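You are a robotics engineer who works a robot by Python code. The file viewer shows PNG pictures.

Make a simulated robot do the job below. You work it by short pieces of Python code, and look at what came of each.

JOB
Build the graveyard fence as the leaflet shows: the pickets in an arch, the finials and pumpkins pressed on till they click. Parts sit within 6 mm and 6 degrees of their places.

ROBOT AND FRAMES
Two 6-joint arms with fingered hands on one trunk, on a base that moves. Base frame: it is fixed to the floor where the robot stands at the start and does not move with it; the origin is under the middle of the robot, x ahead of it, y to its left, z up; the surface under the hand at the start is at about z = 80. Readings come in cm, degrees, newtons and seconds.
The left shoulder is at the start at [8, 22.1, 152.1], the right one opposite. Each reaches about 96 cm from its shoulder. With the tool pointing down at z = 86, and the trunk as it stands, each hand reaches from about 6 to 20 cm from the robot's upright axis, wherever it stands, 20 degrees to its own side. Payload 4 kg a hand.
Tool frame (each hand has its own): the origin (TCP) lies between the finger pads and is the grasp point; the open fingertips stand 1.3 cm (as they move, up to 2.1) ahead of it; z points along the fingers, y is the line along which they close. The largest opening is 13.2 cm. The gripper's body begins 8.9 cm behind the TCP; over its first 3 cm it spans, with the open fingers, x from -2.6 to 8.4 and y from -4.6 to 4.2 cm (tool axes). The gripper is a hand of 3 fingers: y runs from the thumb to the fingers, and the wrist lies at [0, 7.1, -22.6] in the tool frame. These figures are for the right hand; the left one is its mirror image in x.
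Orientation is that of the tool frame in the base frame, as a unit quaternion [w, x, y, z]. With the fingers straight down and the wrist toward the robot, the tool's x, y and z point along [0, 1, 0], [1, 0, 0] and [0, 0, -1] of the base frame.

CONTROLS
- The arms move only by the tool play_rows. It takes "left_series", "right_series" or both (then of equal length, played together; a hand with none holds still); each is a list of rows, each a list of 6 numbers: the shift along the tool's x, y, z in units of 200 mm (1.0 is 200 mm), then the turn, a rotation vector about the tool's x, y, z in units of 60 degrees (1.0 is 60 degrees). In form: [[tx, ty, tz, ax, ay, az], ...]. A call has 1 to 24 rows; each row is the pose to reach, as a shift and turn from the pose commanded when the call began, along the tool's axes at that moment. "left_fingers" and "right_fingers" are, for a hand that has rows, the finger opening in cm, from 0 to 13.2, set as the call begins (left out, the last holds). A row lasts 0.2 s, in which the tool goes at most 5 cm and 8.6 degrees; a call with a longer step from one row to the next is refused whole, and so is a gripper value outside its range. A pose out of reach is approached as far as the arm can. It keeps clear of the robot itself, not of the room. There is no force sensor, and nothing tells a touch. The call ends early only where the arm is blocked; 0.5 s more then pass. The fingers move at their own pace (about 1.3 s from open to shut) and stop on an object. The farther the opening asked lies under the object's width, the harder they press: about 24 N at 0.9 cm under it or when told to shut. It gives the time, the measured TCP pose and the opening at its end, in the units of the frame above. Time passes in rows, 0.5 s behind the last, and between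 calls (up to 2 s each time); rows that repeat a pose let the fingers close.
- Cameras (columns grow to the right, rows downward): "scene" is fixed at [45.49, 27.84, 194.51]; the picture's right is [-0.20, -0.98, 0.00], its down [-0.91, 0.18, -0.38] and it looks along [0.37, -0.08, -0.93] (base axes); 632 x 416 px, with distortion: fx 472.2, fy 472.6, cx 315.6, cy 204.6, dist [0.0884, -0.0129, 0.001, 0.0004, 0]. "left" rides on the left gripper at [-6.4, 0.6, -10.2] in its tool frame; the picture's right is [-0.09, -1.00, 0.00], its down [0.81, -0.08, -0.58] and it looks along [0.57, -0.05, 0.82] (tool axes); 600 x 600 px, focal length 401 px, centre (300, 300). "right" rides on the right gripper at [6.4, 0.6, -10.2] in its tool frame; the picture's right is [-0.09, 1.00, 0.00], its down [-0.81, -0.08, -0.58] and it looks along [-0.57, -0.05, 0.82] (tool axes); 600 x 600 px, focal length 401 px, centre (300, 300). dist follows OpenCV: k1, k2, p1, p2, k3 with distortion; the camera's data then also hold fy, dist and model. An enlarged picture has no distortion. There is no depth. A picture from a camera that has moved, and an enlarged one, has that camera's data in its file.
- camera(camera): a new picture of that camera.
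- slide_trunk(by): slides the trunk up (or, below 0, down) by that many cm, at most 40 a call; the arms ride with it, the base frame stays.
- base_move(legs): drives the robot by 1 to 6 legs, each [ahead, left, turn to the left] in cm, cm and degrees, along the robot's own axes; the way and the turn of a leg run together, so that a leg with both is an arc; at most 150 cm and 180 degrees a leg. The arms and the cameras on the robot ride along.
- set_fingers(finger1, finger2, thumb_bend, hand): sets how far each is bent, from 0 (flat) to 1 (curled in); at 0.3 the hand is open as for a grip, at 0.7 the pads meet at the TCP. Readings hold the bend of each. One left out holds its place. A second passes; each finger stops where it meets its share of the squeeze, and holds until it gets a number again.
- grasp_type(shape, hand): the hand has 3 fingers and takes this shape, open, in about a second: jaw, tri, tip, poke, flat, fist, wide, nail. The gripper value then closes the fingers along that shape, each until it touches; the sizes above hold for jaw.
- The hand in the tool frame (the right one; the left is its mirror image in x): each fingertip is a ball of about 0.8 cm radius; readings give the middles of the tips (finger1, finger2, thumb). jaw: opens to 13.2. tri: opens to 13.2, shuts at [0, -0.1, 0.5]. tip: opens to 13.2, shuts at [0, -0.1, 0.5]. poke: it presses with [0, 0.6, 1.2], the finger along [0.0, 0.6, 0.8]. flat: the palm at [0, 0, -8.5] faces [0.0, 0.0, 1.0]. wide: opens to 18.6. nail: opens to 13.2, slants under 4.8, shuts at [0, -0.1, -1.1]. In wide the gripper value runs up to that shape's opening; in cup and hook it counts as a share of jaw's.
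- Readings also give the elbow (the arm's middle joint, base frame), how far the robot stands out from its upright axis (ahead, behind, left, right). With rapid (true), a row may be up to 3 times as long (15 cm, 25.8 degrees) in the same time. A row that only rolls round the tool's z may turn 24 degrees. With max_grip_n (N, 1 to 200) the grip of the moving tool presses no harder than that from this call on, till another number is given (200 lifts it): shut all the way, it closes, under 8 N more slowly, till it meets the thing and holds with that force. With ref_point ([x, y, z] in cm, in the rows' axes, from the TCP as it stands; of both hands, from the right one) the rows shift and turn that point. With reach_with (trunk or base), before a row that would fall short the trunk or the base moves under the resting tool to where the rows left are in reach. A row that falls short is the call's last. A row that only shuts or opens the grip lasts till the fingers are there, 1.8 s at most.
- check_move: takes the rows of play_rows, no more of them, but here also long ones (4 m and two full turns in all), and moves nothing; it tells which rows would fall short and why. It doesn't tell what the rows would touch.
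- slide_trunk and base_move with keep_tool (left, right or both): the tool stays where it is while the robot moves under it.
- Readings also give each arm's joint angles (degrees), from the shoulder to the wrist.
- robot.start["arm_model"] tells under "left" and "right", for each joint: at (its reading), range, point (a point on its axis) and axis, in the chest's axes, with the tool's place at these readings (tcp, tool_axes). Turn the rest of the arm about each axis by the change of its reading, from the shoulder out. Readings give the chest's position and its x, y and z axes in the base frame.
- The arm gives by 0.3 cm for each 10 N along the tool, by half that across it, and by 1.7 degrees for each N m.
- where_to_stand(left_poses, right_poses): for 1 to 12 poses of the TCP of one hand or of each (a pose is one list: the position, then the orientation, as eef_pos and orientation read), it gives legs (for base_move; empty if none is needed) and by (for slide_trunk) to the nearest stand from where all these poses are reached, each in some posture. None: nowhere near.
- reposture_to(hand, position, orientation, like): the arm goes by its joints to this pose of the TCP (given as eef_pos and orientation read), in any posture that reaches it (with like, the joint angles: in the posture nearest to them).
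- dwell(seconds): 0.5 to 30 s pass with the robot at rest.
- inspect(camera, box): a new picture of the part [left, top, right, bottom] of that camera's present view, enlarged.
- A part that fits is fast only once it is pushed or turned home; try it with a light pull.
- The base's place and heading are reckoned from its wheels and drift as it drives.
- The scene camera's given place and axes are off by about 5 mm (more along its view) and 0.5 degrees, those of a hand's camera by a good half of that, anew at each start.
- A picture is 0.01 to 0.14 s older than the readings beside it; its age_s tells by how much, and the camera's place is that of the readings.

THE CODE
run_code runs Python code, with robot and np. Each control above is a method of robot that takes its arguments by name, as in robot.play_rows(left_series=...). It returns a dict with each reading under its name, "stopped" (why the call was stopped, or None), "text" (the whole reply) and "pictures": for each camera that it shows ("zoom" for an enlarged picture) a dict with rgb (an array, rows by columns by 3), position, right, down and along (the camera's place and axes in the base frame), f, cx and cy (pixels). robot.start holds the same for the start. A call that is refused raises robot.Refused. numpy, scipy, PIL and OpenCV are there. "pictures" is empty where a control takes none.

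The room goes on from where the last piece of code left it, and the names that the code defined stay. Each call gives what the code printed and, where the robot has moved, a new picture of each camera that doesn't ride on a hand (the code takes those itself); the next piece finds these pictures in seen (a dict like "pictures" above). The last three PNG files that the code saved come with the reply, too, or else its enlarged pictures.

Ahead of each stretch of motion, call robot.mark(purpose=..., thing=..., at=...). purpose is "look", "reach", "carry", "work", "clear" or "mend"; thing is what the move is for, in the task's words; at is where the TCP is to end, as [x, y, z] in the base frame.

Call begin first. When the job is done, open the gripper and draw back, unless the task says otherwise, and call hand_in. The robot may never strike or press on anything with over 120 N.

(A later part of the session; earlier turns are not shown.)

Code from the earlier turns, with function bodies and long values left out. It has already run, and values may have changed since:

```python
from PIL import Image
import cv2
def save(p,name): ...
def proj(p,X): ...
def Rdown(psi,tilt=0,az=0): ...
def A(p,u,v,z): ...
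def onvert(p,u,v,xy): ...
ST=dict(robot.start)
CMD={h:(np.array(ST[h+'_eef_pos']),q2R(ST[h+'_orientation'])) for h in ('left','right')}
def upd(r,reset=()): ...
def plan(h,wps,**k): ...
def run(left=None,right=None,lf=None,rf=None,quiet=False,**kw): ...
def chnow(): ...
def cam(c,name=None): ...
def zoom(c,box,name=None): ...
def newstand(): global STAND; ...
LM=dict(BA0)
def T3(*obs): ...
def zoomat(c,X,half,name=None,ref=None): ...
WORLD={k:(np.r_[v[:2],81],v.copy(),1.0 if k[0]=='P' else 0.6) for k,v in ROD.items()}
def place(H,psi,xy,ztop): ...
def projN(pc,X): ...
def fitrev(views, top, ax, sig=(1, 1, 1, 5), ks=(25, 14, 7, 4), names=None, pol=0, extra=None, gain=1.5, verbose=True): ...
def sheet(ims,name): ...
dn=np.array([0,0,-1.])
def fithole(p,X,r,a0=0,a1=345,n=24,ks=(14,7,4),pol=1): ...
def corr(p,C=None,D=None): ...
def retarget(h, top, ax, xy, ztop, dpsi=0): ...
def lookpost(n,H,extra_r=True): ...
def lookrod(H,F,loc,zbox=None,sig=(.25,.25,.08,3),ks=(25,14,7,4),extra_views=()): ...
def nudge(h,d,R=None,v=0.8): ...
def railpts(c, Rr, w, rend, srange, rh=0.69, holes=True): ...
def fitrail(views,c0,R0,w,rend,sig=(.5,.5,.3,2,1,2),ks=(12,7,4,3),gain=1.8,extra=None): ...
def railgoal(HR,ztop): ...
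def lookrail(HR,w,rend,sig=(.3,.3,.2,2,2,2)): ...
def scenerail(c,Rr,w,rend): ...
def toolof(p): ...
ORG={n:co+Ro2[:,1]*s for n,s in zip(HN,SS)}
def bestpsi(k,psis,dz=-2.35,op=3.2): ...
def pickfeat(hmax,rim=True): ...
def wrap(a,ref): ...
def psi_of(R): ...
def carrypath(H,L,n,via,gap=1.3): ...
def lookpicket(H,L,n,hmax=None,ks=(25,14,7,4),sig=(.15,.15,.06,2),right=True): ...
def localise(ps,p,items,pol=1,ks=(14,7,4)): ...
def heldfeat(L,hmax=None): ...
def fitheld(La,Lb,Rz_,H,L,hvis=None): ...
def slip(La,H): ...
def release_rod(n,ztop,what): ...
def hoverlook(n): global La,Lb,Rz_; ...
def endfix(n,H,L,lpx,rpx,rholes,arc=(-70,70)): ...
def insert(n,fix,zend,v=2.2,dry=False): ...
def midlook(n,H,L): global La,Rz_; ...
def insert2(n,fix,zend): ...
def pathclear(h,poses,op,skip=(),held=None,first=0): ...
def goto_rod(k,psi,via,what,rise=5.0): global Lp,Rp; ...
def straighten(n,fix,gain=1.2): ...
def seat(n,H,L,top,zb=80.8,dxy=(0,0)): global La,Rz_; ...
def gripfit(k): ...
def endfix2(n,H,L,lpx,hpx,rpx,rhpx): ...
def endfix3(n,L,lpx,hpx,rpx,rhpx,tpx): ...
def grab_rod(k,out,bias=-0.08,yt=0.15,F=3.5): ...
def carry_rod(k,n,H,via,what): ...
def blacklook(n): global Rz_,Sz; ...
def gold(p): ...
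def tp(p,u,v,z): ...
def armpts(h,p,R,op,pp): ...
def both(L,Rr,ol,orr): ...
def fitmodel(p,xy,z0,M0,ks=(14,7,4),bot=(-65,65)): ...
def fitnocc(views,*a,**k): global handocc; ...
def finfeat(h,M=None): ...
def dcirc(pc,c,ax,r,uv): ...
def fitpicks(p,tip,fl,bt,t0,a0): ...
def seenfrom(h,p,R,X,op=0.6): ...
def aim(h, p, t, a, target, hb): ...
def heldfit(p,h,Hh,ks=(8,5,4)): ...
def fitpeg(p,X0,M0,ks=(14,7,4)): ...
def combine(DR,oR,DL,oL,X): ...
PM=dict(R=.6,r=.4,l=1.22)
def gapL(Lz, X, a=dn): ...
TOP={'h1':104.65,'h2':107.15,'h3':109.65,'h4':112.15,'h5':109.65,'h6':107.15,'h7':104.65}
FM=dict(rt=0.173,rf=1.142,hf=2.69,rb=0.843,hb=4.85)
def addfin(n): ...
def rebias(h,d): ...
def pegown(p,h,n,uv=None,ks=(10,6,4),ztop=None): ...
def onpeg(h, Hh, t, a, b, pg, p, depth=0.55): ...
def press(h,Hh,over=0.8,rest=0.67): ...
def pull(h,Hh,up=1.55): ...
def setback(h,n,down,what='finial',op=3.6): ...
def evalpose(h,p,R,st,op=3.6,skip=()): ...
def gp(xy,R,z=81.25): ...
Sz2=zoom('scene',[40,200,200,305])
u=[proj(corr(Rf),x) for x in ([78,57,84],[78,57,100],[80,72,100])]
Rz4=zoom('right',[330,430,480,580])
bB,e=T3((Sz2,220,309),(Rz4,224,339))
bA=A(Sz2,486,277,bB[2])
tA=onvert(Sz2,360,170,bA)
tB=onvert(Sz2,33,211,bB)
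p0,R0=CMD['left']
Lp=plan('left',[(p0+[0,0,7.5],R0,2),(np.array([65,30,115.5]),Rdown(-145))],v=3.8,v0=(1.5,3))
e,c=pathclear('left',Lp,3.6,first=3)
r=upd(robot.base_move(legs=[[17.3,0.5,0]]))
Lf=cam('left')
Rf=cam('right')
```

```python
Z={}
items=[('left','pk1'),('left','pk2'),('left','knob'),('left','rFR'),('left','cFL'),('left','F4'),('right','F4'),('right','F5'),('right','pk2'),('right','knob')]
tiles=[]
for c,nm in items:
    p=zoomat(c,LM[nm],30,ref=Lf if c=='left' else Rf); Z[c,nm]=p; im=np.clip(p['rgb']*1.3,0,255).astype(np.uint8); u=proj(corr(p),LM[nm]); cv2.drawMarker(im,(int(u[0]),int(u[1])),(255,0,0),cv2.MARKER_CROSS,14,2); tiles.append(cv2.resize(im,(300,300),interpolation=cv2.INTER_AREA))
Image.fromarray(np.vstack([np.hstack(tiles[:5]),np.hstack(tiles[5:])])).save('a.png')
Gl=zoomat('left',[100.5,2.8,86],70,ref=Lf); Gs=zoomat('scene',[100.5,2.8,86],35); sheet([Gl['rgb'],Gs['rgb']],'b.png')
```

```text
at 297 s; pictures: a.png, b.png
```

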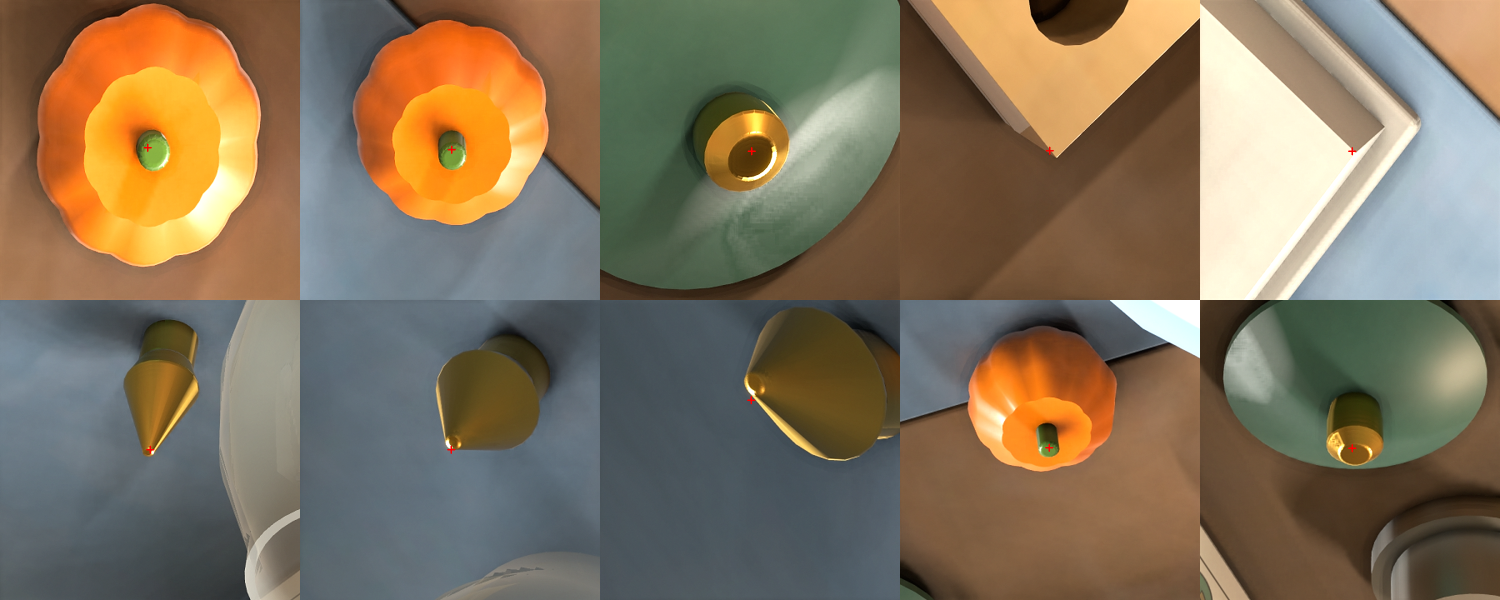

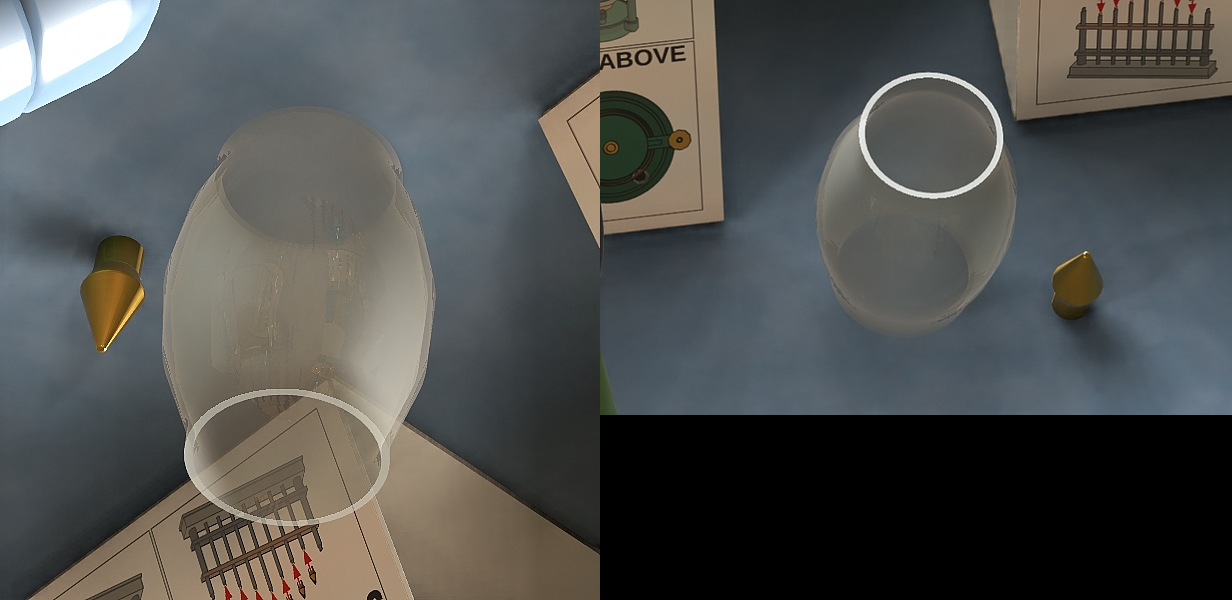

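```python
gt,e=T3((Gl,287,457),(Gs,331,135)); print(gt,e,'rim r',np.linalg.norm(A(Gl,184,457,gt[2])-gt),'bulge',np.linalg.norm(A(Gl,163,300,86)-A(Gl,436,300,86))/2, A(Gl,299,300,86))
f4,e=T3((Gl,102,349),(Gs,485,254)); print(f4,e)
WORLD['glass']=(np.r_[gt[:2],85],np.r_[gt[:2],88],4.5); WORLD['glasstop']=(np.r_[gt[:2],88],np.r_[gt[:2],gt[2]-0.5],3.2)
for R in (Rdown(155),Rdown(155,4,60),Rdown(160,4,60),Rdown(150,4,60)):
    print(round(psi_of(R)),[evalpose('right',gp(f4,R,81.25+dz),R,(36.2,0.5,156.1),op=3.4,skip=('F4',)) for dz in (0,3,6)])
```

```text
[100.408   2.954  92.583] [0.01, 0.01] rim r 3.0120360175694114 bulge 4.412468739890889 [100.48    2.855  86.   ]
[97.341 -4.068 84.997] [0.01, 0.01]
155 [(array([-23.,  39.,  12., -57., -35., -88.]), np.float64(0.6), np.float64(1.0), 'glasstop'), (array([ -23.,   30.,   35.,  -43.,  -44., -105.]), np.float64(0.0), np.float64(1.5), 'glass'), (array([ -23.,   25.,   48.,  -38.,  -51., -113.]), np.float64(0.0), np.float64(1.4), 'glass')]
155 [(array([-22.,  35.,  18., -53., -33., -90.]), np.float64(0.0), np.float64(1.9), 'glass'), (array([ -22.,   26.,   41.,  -41.,  -42., -106.]), np.float64(0.0), np.float64(1.5), 'glass'), (array([ -22.,   23.,   52.,  -36.,  -49., -113.]), np.float64(0.0), np.float64(1.4), 'glass')]
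160 [(array([-22.,  32.,  24., -50., -31., -99.]), np.float64(0.0), np.float64(1.9), 'glasstop'), (array([ -22.,   25.,   42.,  -38.,  -40., -113.]), np.float64(0.0), np.float64(1.7), 'glass'), (array([ -22.,   22.,   53.,  -34.,  -46., -119.]), np.float64(0.0), np.float64(1.7), 'glass')]
150 [(array([-23.,  38.,  12., -57., -35., -82.]), np.float64(0.1), np.float64(1.6), 'glass'), (array([ -23.,   27.,   39.,  -42.,  -45., -101.]), np.float64(0.0), np.float64(1.3), 'glass'), (array([ -23.,   24.,   51.,  -38.,  -51., -108.]), np.float64(0.0), np.float64(1.2), 'glass')]
at 297 s; pictures: none, as the robot has not moved
```

```python
RF4=Rdown(162,5,45); g=gp(f4,RF4); print(evalpose('right',g,RF4,(36.2,0.5,156.1),op=3.6,skip=('F4',)))
Rp=plan('right',[(g+[-2.5,-2.5,17],RF4,7),(g+[0,0,6.3],RF4)],v=4.2,v1=(1.6,2))
e,c=pathclear('right',Rp,3.6)
if e<0.1 and c>0.9:
    robot.mark(purpose='reach',thing='finial',at=[float(v) for v in g])
    run(right=Rp)
    Rf=cam('right'); Rz=zoomat('right',np.r_[f4[:2],82.3],60,ref=Rf); Lz=zoomat('left',[98,-2,90],90)
    x,im=fitmodel(Rz,f4,80.1,FM,ks=(25,12,6,4)); print(x)
    sheet([Rf['rgb'],im,Lz['rgb']],'a.png')
```

```text
(array([ -22.,   30.,   28.,  -50.,  -31., -101.]), np.float64(0.0), np.float64(2.0), 'glasstop')
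right 11 rows; maxerr 0.0 min [ -31.    4.   56.  -34.  -99. -142.] max [ -21.   20.  125.  -25.  -44. -121.] maxstep 10.0
  clearance 1.78 ('glass', 10) start 
right t 299.2 pos [97.658 -3.983 87.954] err [ 0.11  0.19 -0.1 ] [-0.09  0.38 -0.21] open 3.63 q [ -22.   19.   58.  -33.  -46. -121.] chest z 155.93
[97.728 -3.643  0.031  1.216  3.707  1.191  3.789]
at 299 s; pictures: scene, a.png
```

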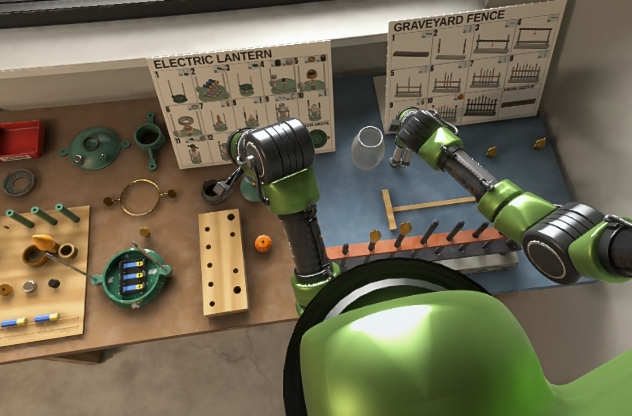

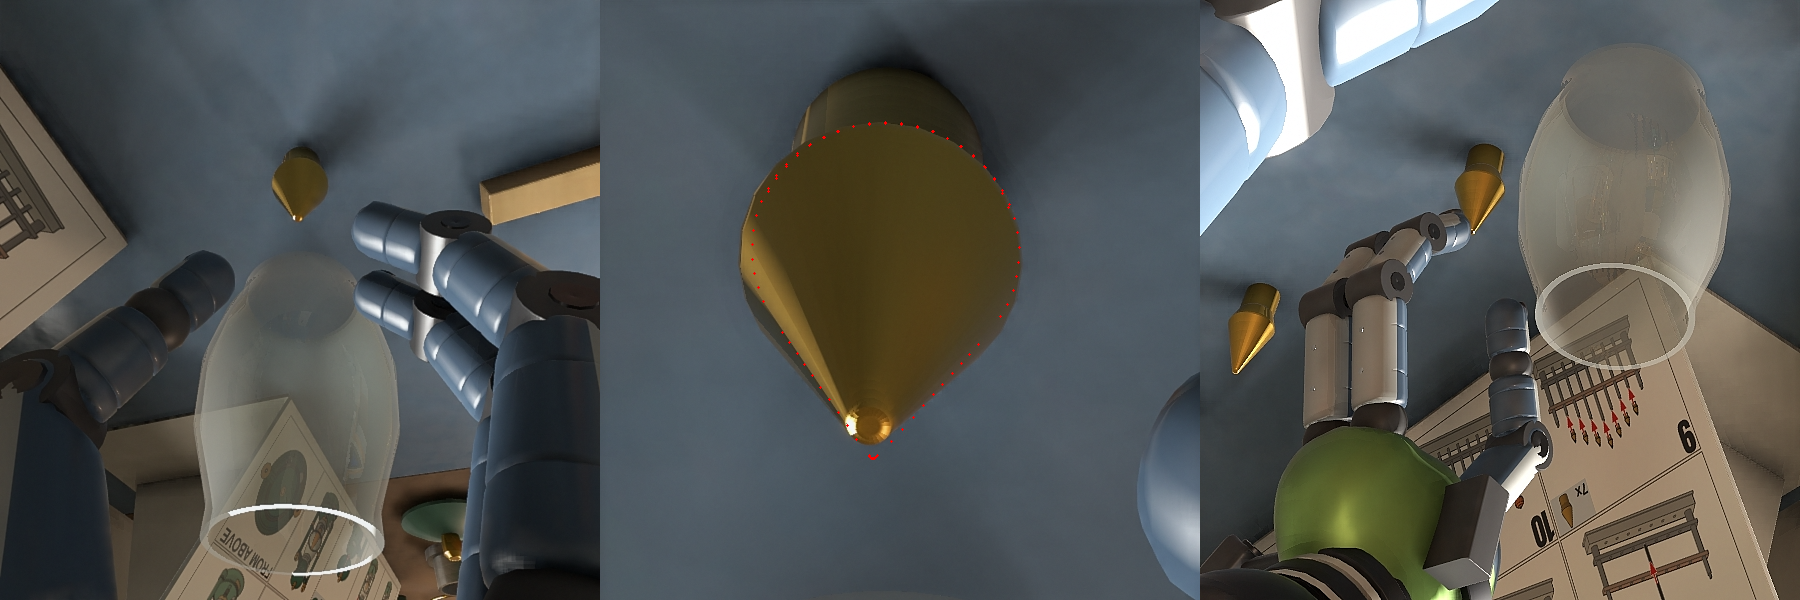

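```python
STF=lambda:[('rim',FM['rt'],0.05,100,260,10),('cone',FM['rt']+.02,0.1,FM['rf'],FM['hf'],8),('rim',FM['rf'],FM['hf'],-110,110,36),('rim',FM['rb'],FM['hb'],-65,65,20)]
def standfit(p,uv):
    t,a,im=fitnocc([(p,STF())],A(p,*uv,84.95),dn,sig=(.3,.3,.15,.01),ks=(9,6,4)); print('finial tip',t.round(2)); return t,im[0]
f,im=standfit(Rz,(268,425)); save({'rgb':im},'a.png')
```

```text
fit [(81, 0.82)] shift [ 0.02  0.06 -0.13 -0.   -0.  ]
finial tip [97.4  -4.36 84.82]
at 299 s; pictures: a.png
```

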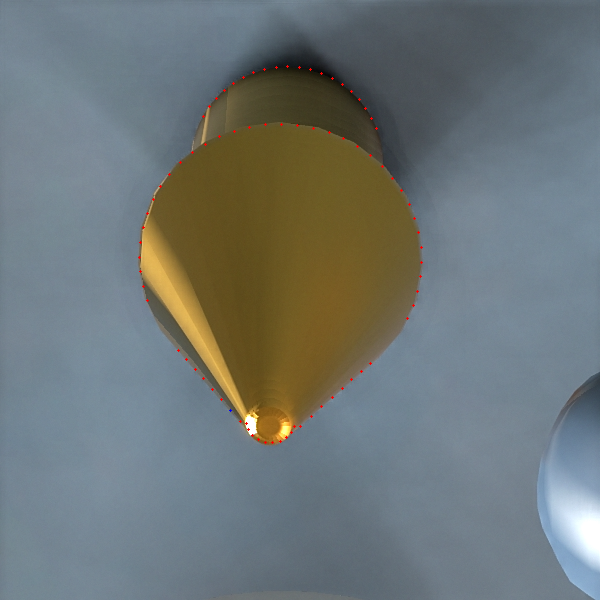

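```python
def grabfin(h,p,f,zball=81.3):
    T,R=toolof(p); p0,R0=CMD[h]; d=np.r_[f[:2],0]-(T+R@[0,0.27,0.5]); d[2]=zball-((T[2]+p0[2])/2+(R@[0,0.27,0.5])[2]); print('move',d.round(2))
    run(**{h:plan(h,[(p0+[d[0],d[1],-1.5],R0,1),(p0+d,R0)],v=1.8,v1=(0.9,1.5))})
    run(**{h:[CMD[h]],h[0]+'f':0},max_grip_n=7); print(ST[h+'_fingertips'])
    return zoom(h,[200,160,400,360])
Ra=grabfin('right',Rz,f,81.35); Lz=zoomat('left',[98,-2,88],90); sheet([Ra['rgb'],Lz['rgb']],'a.png')
```

```text
move [ 0.09 -0.31 -6.18]
right t 300.9 pos [97.649 -4.323 81.764] err [ 0.01  0.16 -0.11] [ 0.07  0.35 -0.05] open 3.63 q [ -22.   27.   34.  -46.  -33. -105.] chest z 155.93
right t 302.5 pos [97.629 -4.354 81.734] err [-0.01  0.13 -0.14] [-0.02  0.28 -0.05] open 1.04 q [ -22.   27.   34.  -46.  -32. -105.] chest z 155.93
[[1.3, 1.54, 0.49], [-1.25, 1.17, 0.51], [0.03, -1.19, 0.36]]
at 302 s; pictures: scene, a.png
```

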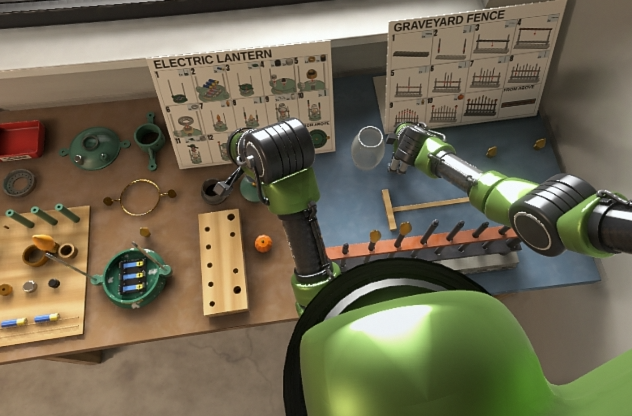

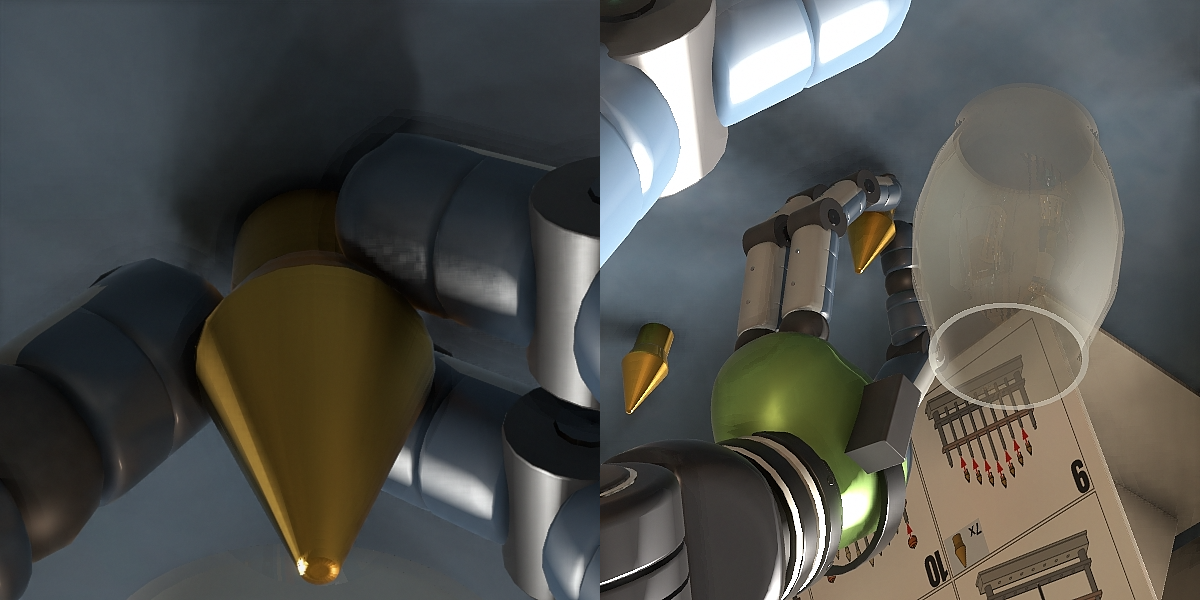

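```python
def heldpick(p,h,uv):
    T,R=toolof(p); top=tp(p,*uv,-3.25); ax=np.array([0,0.3,0.5])-top; ax/=np.linalg.norm(ax)
    return heldfit(p,h,dict(top=top,ax=ax),ks=(14,8,5,4))
t,a,HR,im0=heldpick(Ra,'right',(319,570))
def carryfin(h,Hh,n,psi,name,via=None,go=True):
    p0,R0=CMD[h]; ph,Rh=place(Hh,psi,ORG[n],TOP[n]+1.6+FM['hb'])
    w=[(p0+[0,0,5],R0,3)]+(via or [])+[(ph+[7,0,1.5],Rh,7),(ph+[0,0,1.0],Rh,0.8),(ph,Rh)]
    P=plan(h,w,v=4.2,v0=(1.3,1.5),v1=(1.2,1.5))
    e,c=pathclear(h,P,1.2,skip=(name,),held=(Hh['top'],Hh['top']+Hh['ax']*4.0,0.85),first=2)
    if go and e<0.1 and c>0.9:
        WORLD.pop(name); robot.mark(purpose='carry',thing='finial',at=[float(v) for v in ph-[0,0,2.8]])
        run(**{h:P},max_grip_n=14); print(ST[h+'_fingertips']); return True
    return False
def hoverfit(h,Hh):
    p=zoom(h,[200,160,400,360]); t,a,Hn,im=heldfit(p,h,Hh,ks=(16,8,5,4)); return p,t,a,Hn,im
if carryfin('right',HR,'h4',172,'F4',via=[(np.array([92,-6,105]),Rdown(165),10)]):
    Ra,t,a,HR,im=hoverfit('right',HR); sheet([im0,im,cam('right')['rgb']],'a.png')
```

```text
fit [(66, 0.26)] shift [ 0.02  0.04 -0.07 -1.31  1.64]
held top [-0.    0.35 -3.18] ax [ 0.024 -0.003  1.   ] bottom [0.11 0.34 1.67] world ax [ 0.051  0.038 -0.998]
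right 17 rows; maxerr 0.0 min [ -50.   -4.   35.  -45. -105. -145.] max [ -22.   26.  136.  -24.  -33. -106.] maxstep 12.0
  clearance 1.4 ('pkh4', 16) start 1.82
right t 306.4 pos [ 70.589   0.021 115.514] err [ 0.13 -0.01  0.09] [ 0.16  0.01 -0.17] open 0.84 q [ -50.   -5.  136.  -33. -104. -138.] chest z 156.15
[[1.17, 1.4, 0.52], [-1.17, 0.98, 0.42], [-0.03, -1.01, 0.23]]
fit [(68, 0.36)] shift [-0.23 -0.13  0.17  2.36 -2.17]
held top [ 0.15  0.56 -3.34] ax [-0.019 -0.038  0.999] bottom [0.06 0.38 1.5 ] world ax [ 0.04   0.04  -0.998]
at 306 s; pictures: scene, a.png
```

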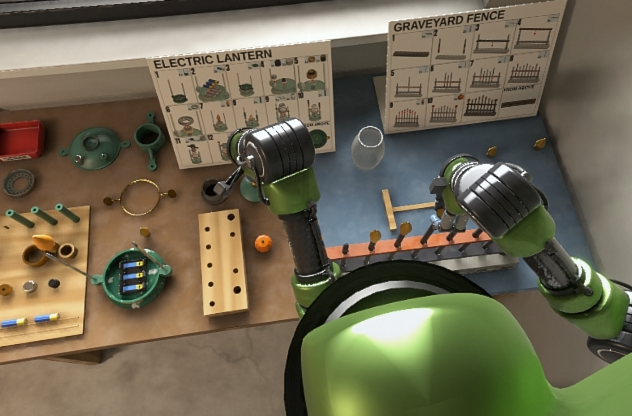

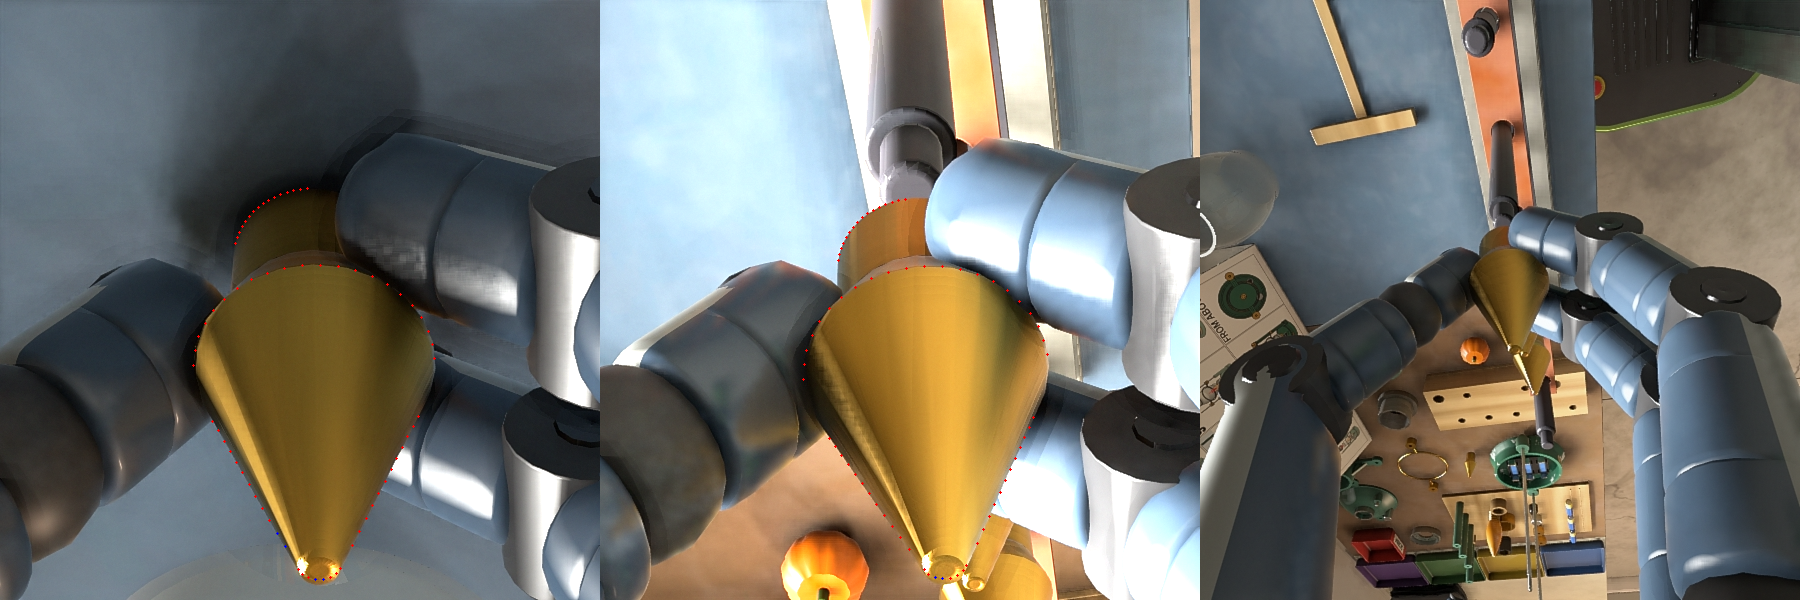

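```python
def pegown(p,h,n,uv,rg=None,ks=(8,5,4),ztop=None,M=None):
    M=M or PM; z=TOP[n] if ztop is None else ztop
    X0=A(p,*uv,z-M['l'])+[0,0,M['l']]
    rg=rg or ((-100,30) if h=='right' else (-30,100))
    pg,_,im=fitnocc([(p,[('rim',M['R'],M['l'],rg[0],rg[1],24),('side',M['R'],M['l']+0.6,M['l']+2.5,6)])],X0,dn,sig=(.3,.3,.04,.3),ks=ks); return pg,im[0]
pg,im1=pegown(Ra,'right','h4',(312,146),(-100,60)); b=t+a*FM['hb']; print('peg',pg,'bottom',b,'D',b-pg,'T-CMD',toolof(Ra)[0]-CMD['right'][0]); print(A(Ra,311,181,pg[2]))
save({'rgb':im1},'a.png')
```

```text
fit [(36, 0.69)] shift [ 0.03  0.09 -0.01  0.09 -0.01]
peg [ 70.048   0.016 112.141] bottom [ 70.049   0.022 113.929] D [0.001 0.006 1.788] T-CMD [-0.033 -0.043  0.005]
[ 70.023  -0.174 112.141]
at 306 s; pictures: a.png
```

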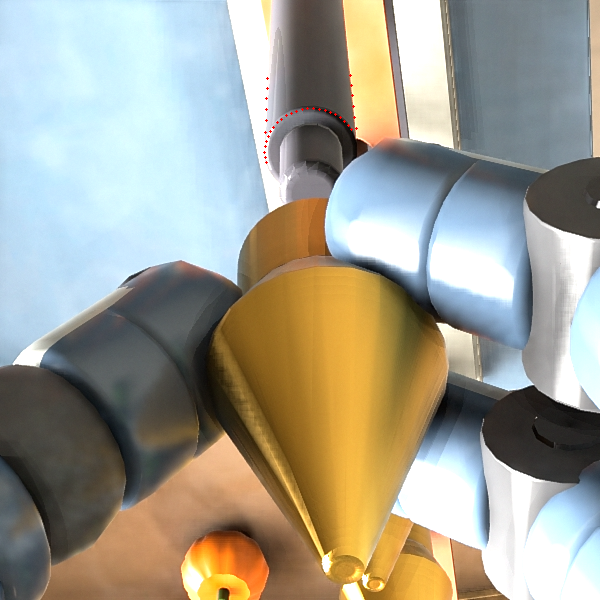

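```python
def onpeg(h,Hh,t,a,b,pg,p,depth=0.55):
    p1,R1=aim(h,p,t,a,pg+[0,0,min(0.6,(b-pg)[2])],FM['hb']); p2=p1-[0,0,min(0.6,(b-pg)[2])+depth]
    run(**{h:plan(h,[(p1,R1,0.3),(p2,R1)],v=0.7,w=1.5)})
    q=zoom(h,[200,170,400,370]); t,a,Hn,im=heldfit(q,h,Hh); sl=(Hn['top']+Hn['ax']*FM['hb'])-(Hh['top']+Hh['ax']*FM['hb']); print('slip',sl.round(2))
    return Hn,sl,im
def press(h,Hh,over=0.8,rest=0.67):
    p0,R0=CMD[h]; robot.mark(purpose='work',thing='finial',at=[float(v) for v in p0-[0,0,rest]])
    run(**{h:plan(h,[(p0-[0,0,rest+over],R0)],v=0.5),h[0]+'f':0},max_grip_n=24)
    q=zoom(h,[200,170,400,370]); t,a,Hn,im=heldfit(q,h,dict(top=Hh['top']+[0,0.12,-0.25],ax=Hh['ax']),ks=(14,8,5,4)); print('pressed: bottom',(t+a*FM['hb']).round(2)); return Hn,im
def pull(h,Hh,up=1.5):
    p0,R0=CMD[h]; run(**{h:plan(h,[(p0+[0,0,up],R0)],v=0.6)},max_grip_n=14)
    q=zoom(h,[200,170,400,370]); t,a,Hn,im=heldfit(q,h,dict(top=Hh['top']+[0,0,0.1],ax=Hh['ax']),ks=(14,8,5,4)); print('pulled: bottom',(t+a*FM['hb']).round(2)); return Hn,im
def mount(h,Hh,t,a,b,pg,p):
    Hh,sl,im1=onpeg(h,Hh,t,a,b,pg,p); ims=[im1]
    if abs(sl[2])<0.12 and np.hypot(*sl[:2])<0.15:
        Hh,im2=press(h,Hh); Hh,im3=pull(h,Hh); ims+=[im2,im3]
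    sheet(ims,'a.png'); return Hh
HR=mount('right',HR,t,a,b,pg,Ra)
```

```text
right t 307.9 pos [ 70.498   0.12  113.134] err [-0.02  0.03  0.06] [ 0.3  -0.05 -0.31] open 0.84 q [ -50.   -5.  132.  -33. -103. -137.] chest z 156.15
fit [(65, 0.34)] shift [ 0.01  0.01  0.   -0.16  0.27]
held top [ 0.14  0.56 -3.35] ax [-0.014 -0.036  0.999] bottom [0.07 0.38 1.5 ] world ax [-0.001 -0.002 -1.   ]
slip [ 0.01  0.01 -0.  ]
right t 309.1 pos [ 70.498   0.2   112.144] err [-0.02  0.11  0.54] [ 0.38 -0.14 -0.15] open 0.98 q [ -50.   -6.  131.  -32. -101. -136.] chest z 156.02
fit [(66, 0.32)] shift [ 0.01 -0.06 -0.01  0.18 -0.44]
held top [ 0.19  0.66 -3.58] ax [-0.022 -0.038  0.999] bottom [0.08 0.47 1.26] world ax [ 0.003  0.008 -1.   ]
pressed: bottom [ 70.05   0.11 110.82]
right t 310.3 pos [ 70.619   0.041 113.264] err [ 0.1  -0.05  0.16] [ 0.22 -0.13 -0.15] open 0.82 q [ -50.   -5.  132.  -33. -103. -137.] chest z 156.01
fit [(67, 0.25)] shift [ 0.01  0.   -0.04 -0.14  0.14]
held top [ 0.19  0.64 -3.45] ax [-0.019 -0.036  0.999] bottom [0.09 0.47 1.4 ] world ax [-0.     0.004 -1.   ]
pulled: bottom [ 69.95   0.14 111.88]
at 310 s; pictures: scene, a.png
```

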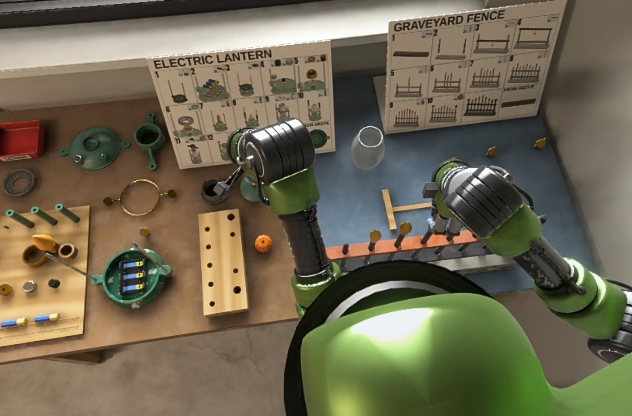

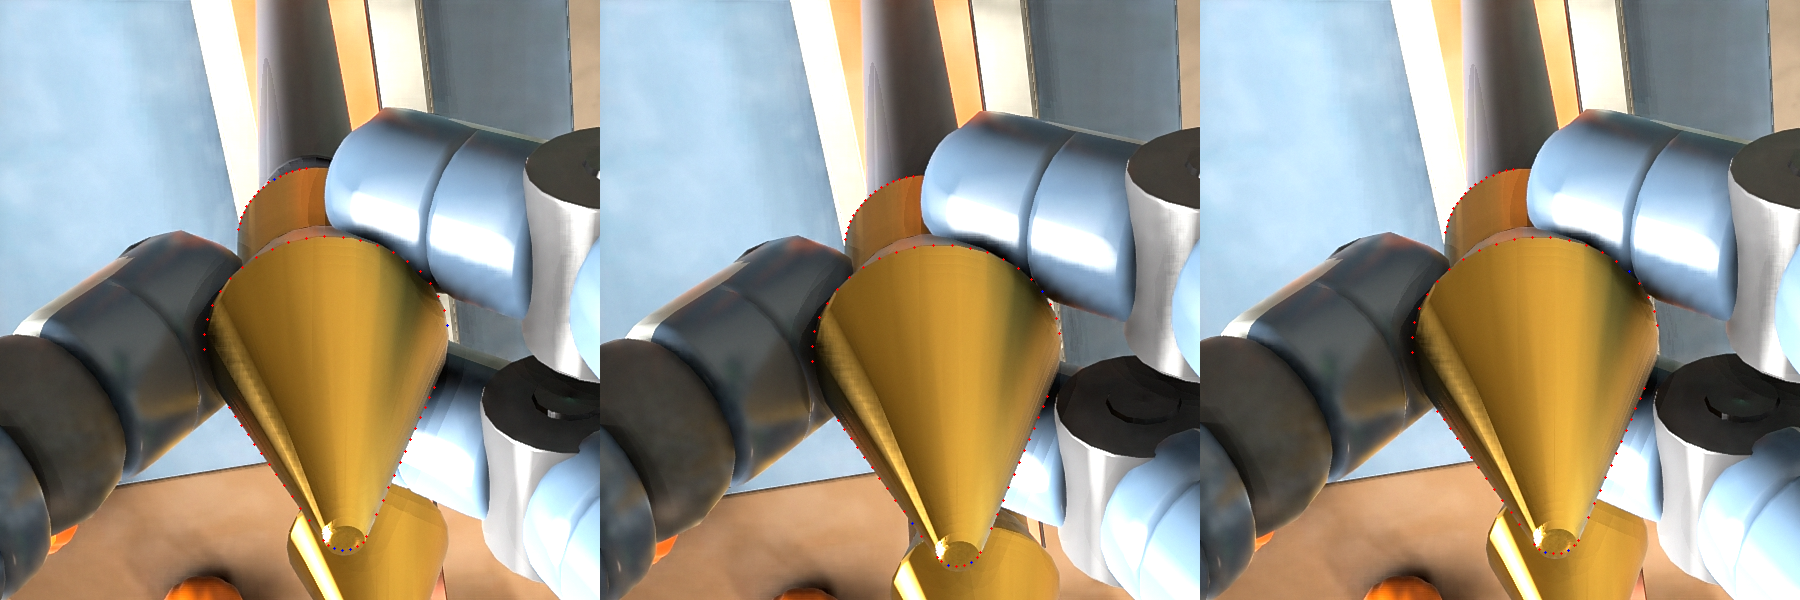

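```python
setback('right','h4',0.95)
def tofin(h,name,xy,R,via,op=3.6,minc=0.9):
    p0,R0=CMD[h]; g=gp(xy,R)
    P=plan(h,[(p0+[0,0,6.8],R0,2)]+via+[(g+[0,0,15],R,6),(g+[0,0,6.3],R)],v=4.2,v0=(1.5,2.5),v1=(1.6,2))
    e,c=pathclear(h,P,op,first=3); q=evalpose(h,g,R,(chnow()[0][0]-0.63,chnow()[0][1],chnow()[0][2]),op=op,skip=(name,)); print(q)
    if e<0.1 and c>minc and q[1]<0.05:
        robot.mark(purpose='reach',thing='finial',at=[float(v) for v in g])
        run(**{h:P,h[0]+'f':op}); F=cam(h); z=zoomat(h,np.r_[xy[:2],82.3],60,ref=F); sheet([F['rgb'],z['rgb']],'a.png'); return z
Rz=tofin('right','F5',LM['F5'],Rdown(150),[(np.array([84,-11,114]),Rdown(160),8)])
```

```text
right t 312.8 pos [ 70.648   0.161 112.254] err [0.13 0.07 0.1 ] [ 0.22 -0.13 -0.15] open 3.77 q [ -50.   -6.  131.  -32. -101. -136.] chest z 156.01
right 18 rows; maxerr 0.0 min [ -49.   -5.   69.  -34. -111. -147.] max [  -8.   11.  136.  -24.  -51. -129.] maxstep 8.0
  clearance 1.03 ('finh4', 4) start 0.62
(array([  -7.,   16.,   51.,  -38.,  -40., -119.]), np.float64(0.0), np.float64(4.2), 'postR')
right t 317.1 pos [ 94.288 -19.069  88.064] err [0.02 0.29 0.01] [-0.12  0.2  -0.24] open 3.71 q [  -8.   11.   70.  -30.  -52. -129.] chest z 155.95
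at 317 s; pictures: scene, a.png
```

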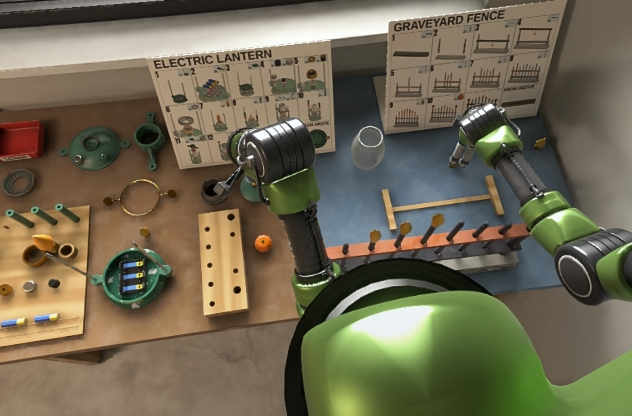

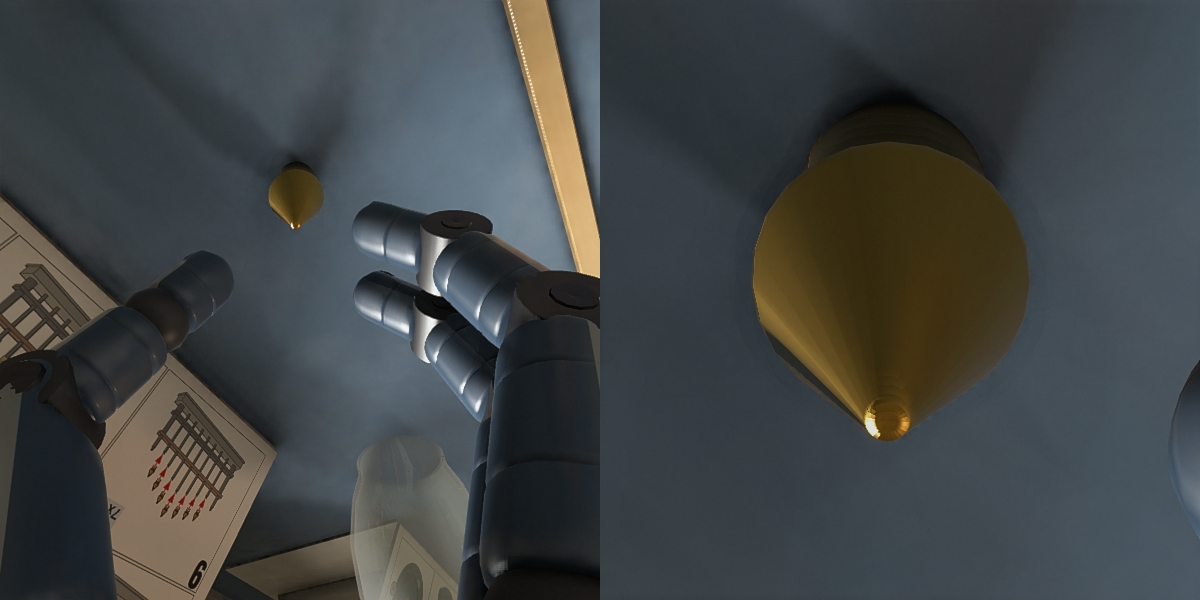

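```python
f,im=standfit(Rz,(287,417))
Ra=grabfin('right',Rz,f,81.3); sheet([im,Ra['rgb']],'a.png')
```

```text
fit [(80, 0.65)] shift [ 0.04  0.07 -0.15 -0.   -0.  ]
finial tip [ 94.06 -19.34  84.8 ]
move [ 0.06 -0.28 -6.22]
right t 318.9 pos [ 94.33  -19.609  81.864] err [0.   0.03 0.03] [-0.12  0.2  -0.24] open 3.71 q [  -8.   15.   53.  -37.  -41. -120.] chest z 155.95
right t 320.7 pos [ 94.33  -19.609  81.864] err [0.   0.03 0.03] [-0.12  0.2  -0.24] open 1.28 q [  -8.   15.   53.  -37.  -41. -120.] chest z 155.95
[[1.19, 1.22, 0.58], [-1.23, 1.29, 0.48], [-0.02, -1.15, 0.22]]
at 321 s; pictures: scene, a.png
```

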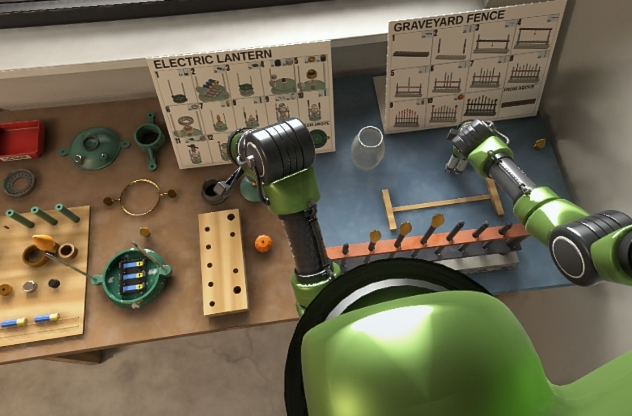

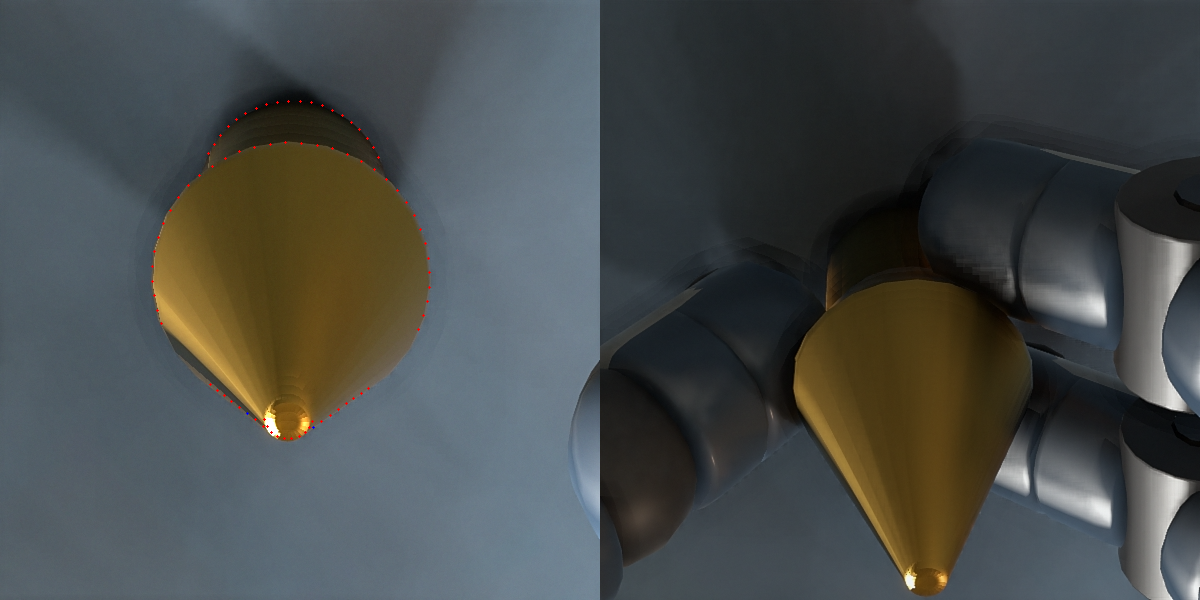

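```python
HR0=dict(top=np.array([0.03,0.53,-3.35]),ax=np.array([-0.01,-0.04,0.999]))
if carryfin('right',HR0,'h3',174,'F5',via=[(np.array([90,-17,103]),Rdown(160),10)]):
    Ra=zoom('right',[200,170,400,370]); save(Ra,'a.png')
```

```text
right 17 rows; maxerr 0.0 min [ -41.  -12.   53.  -36.  -99. -151.] max [  -7.   15.  138.  -20.  -41. -121.] maxstep 10.0
  clearance 1.4 ('pkh3', 16) start 4.2
right t 324.6 pos [ 70.094  -5.402 112.744] err [-0.03  0.12  0.01] [ 0.13  0.1  -0.06] open 1.13 q [ -42.  -12.  138.  -27.  -98. -143.] chest z 156.08
[[1.14, 1.11, 0.32], [-1.21, 1.15, 0.4], [0.03, -1.15, 0.28]]
at 325 s; pictures: scene, a.png
```

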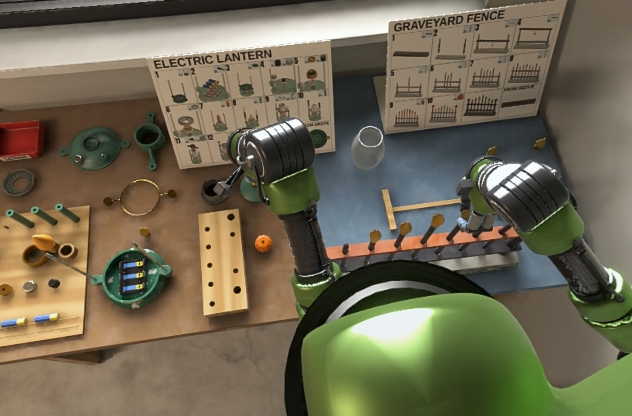

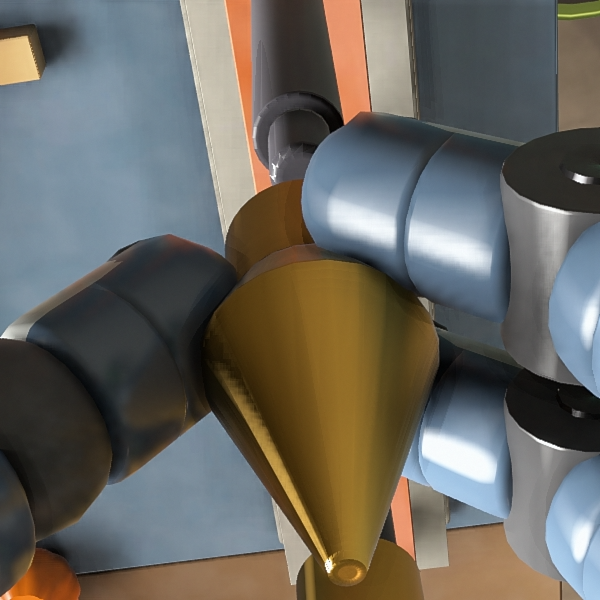

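```python
t,a,HR,im0=heldpick(Ra,'right',(348,571))
pg,im1=pegown(Ra,'right','h3',(298,135),(-100,55)); b=t+a*FM['hb']; print('peg',pg,'bottom',b,'D',b-pg,'T-CMD',toolof(Ra)[0]-CMD['right'][0])
sheet([im0,im1],'a.png')
```

```text
fit [(67, 0.37)] shift [-0.01 -0.15  0.14  0.22 -2.97]
held top [-0.15  0.55 -3.39] ax [ 0.03  -0.066  0.997] bottom [-0.01  0.23  1.45] world ax [ 0.02  -0.042 -0.999]
fit [(36, 0.43)] shift [-0.01  0.04 -0.01  0.1  -0.01]
peg [ 69.604  -5.353 109.645] bottom [ 69.701  -5.3   111.315] D [0.098 0.053 1.671] T-CMD [-0.128  0.195  0.024]
at 325 s; pictures: a.png
```

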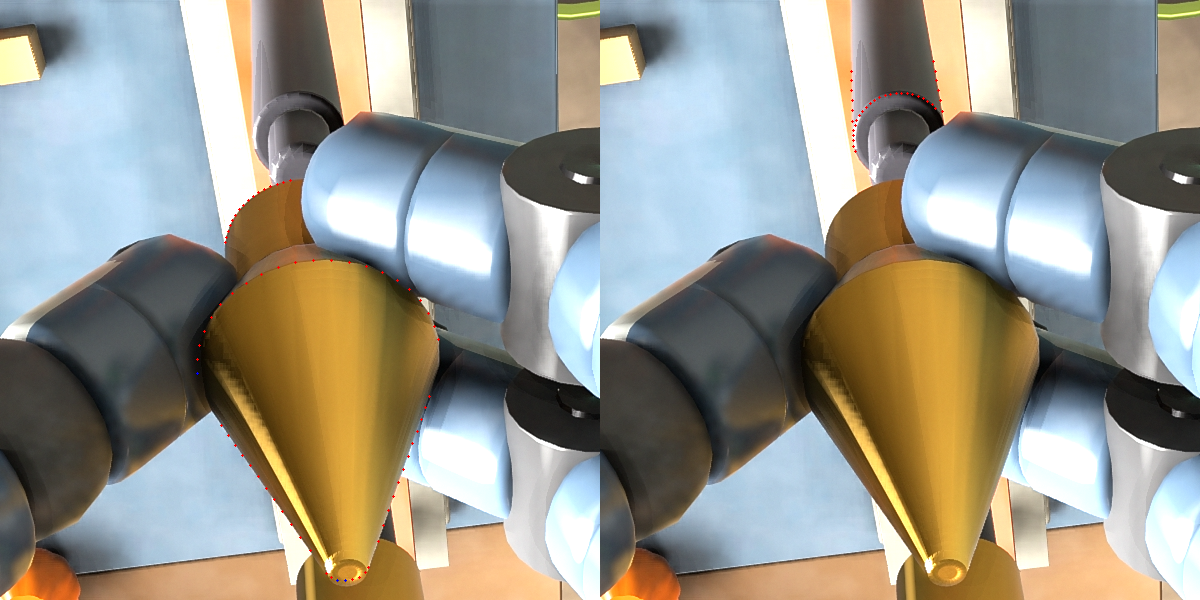

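```python
HR=mount('right',HR,t,a,b,pg,Ra)
```

```text
right t 326.0 pos [ 70.006  -5.722 110.474] err [-0.05 -0.09 -0.03] [-0.    0.22  0.13] open 1.14 q [ -39.  -15.  136.  -24.  -93. -142.] chest z 156.08
fit [(67, 0.3)] shift [ 0.1  -0.05  0.02 -1.25 -0.58]
held top [-0.11  0.45 -3.41] ax [ 0.022 -0.043  0.999] bottom [-0.01  0.24  1.43] world ax [-0.026  0.011 -1.   ]
slip [ 0.    0.   -0.02]
right t 327.3 pos [ 70.064  -5.412 109.604] err [0.01 0.22 0.57] [-0.    0.22  0.13] open 1.08 q [ -39.  -15.  135.  -24.  -91. -141.] chest z 156.12
fit [(51, 0.73)] shift [-0.13 -0.28  0.34  0.04 -1.02]
held top [ 0.17  0.7  -4.01] ax [ 0.004 -0.042  0.999] bottom [0.19 0.49 0.84] world ax [-0.023  0.027 -0.999]
pressed: bottom [ 69.51  -5.76 108.74]
right t 328.7 pos [ 70.175  -5.551 110.594] err [0.12 0.08 0.06] [-0.    0.22  0.13] open 0.98 q [ -39.  -14.  136.  -24.  -93. -142.] chest z 156.0
fit [(67, 0.26)] shift [-0.13  0.24 -0.3   1.77  0.59]
held top [-0.04  0.83 -3.59] ax [ 0.011 -0.074  0.997] bottom [0.01 0.47 1.25] world ax [ 0.009  0.017 -1.   ]
pulled: bottom [ 69.45  -5.51 109.29]
at 329 s; pictures: scene, a.png
```

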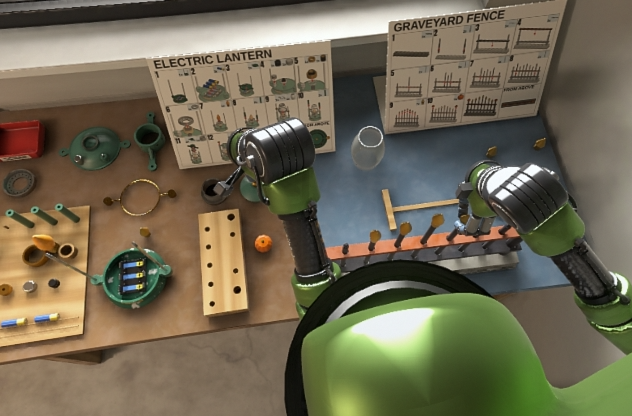

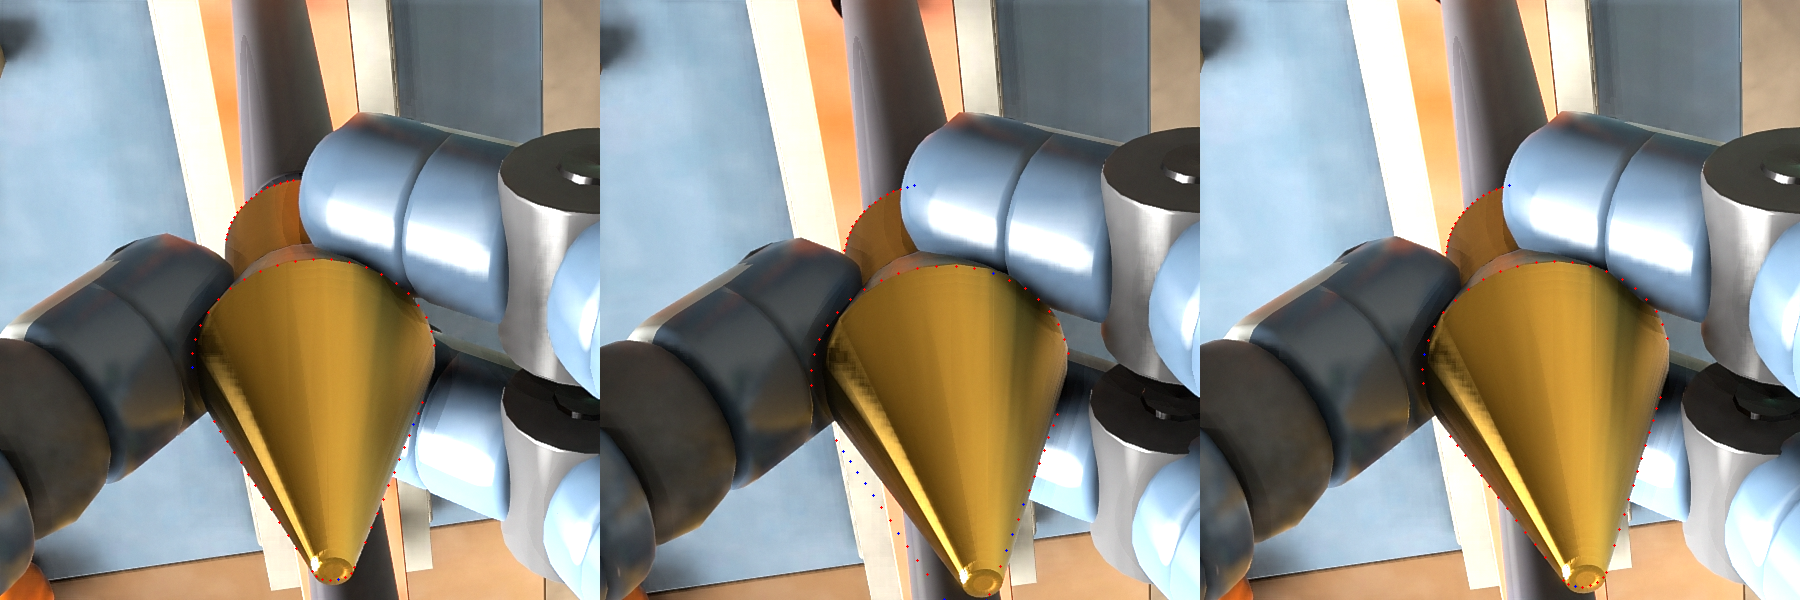

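```python
setback('right','h3',0.92)
Rz=tofin('right','F6',LM['F6'],Rdown(138),[(np.array([84,-19,112]),Rdown(152),8)])
```

```text
right t 331.3 pos [ 70.075  -5.562 109.574] err [ 0.02  0.07 -0.04] [-0.    0.22  0.13] open 3.62 q [ -39.  -15.  135.  -24.  -92. -141.] chest z 156.0
right 18 rows; maxerr 0.0 min [ -39.  -14.   65.  -31. -103. -150.] max [   5.   14.  141.  -23.  -50. -129.] maxstep 9.0
  clearance 1.5 ('finh3', 4) start 0.68
(array([   5.,   20.,   46.,  -39.,  -38., -117.]), np.float64(0.0), np.float64(4.6), 'postR')
right t 335.5 pos [ 95.069 -30.166  88.004] err [-0.07 -0.07 -0.05] [0.27 0.25 0.17] open 3.67 q [   5.   13.   67.  -30.  -50. -130.] chest z 156.05
at 336 s; pictures: scene, a.png
```

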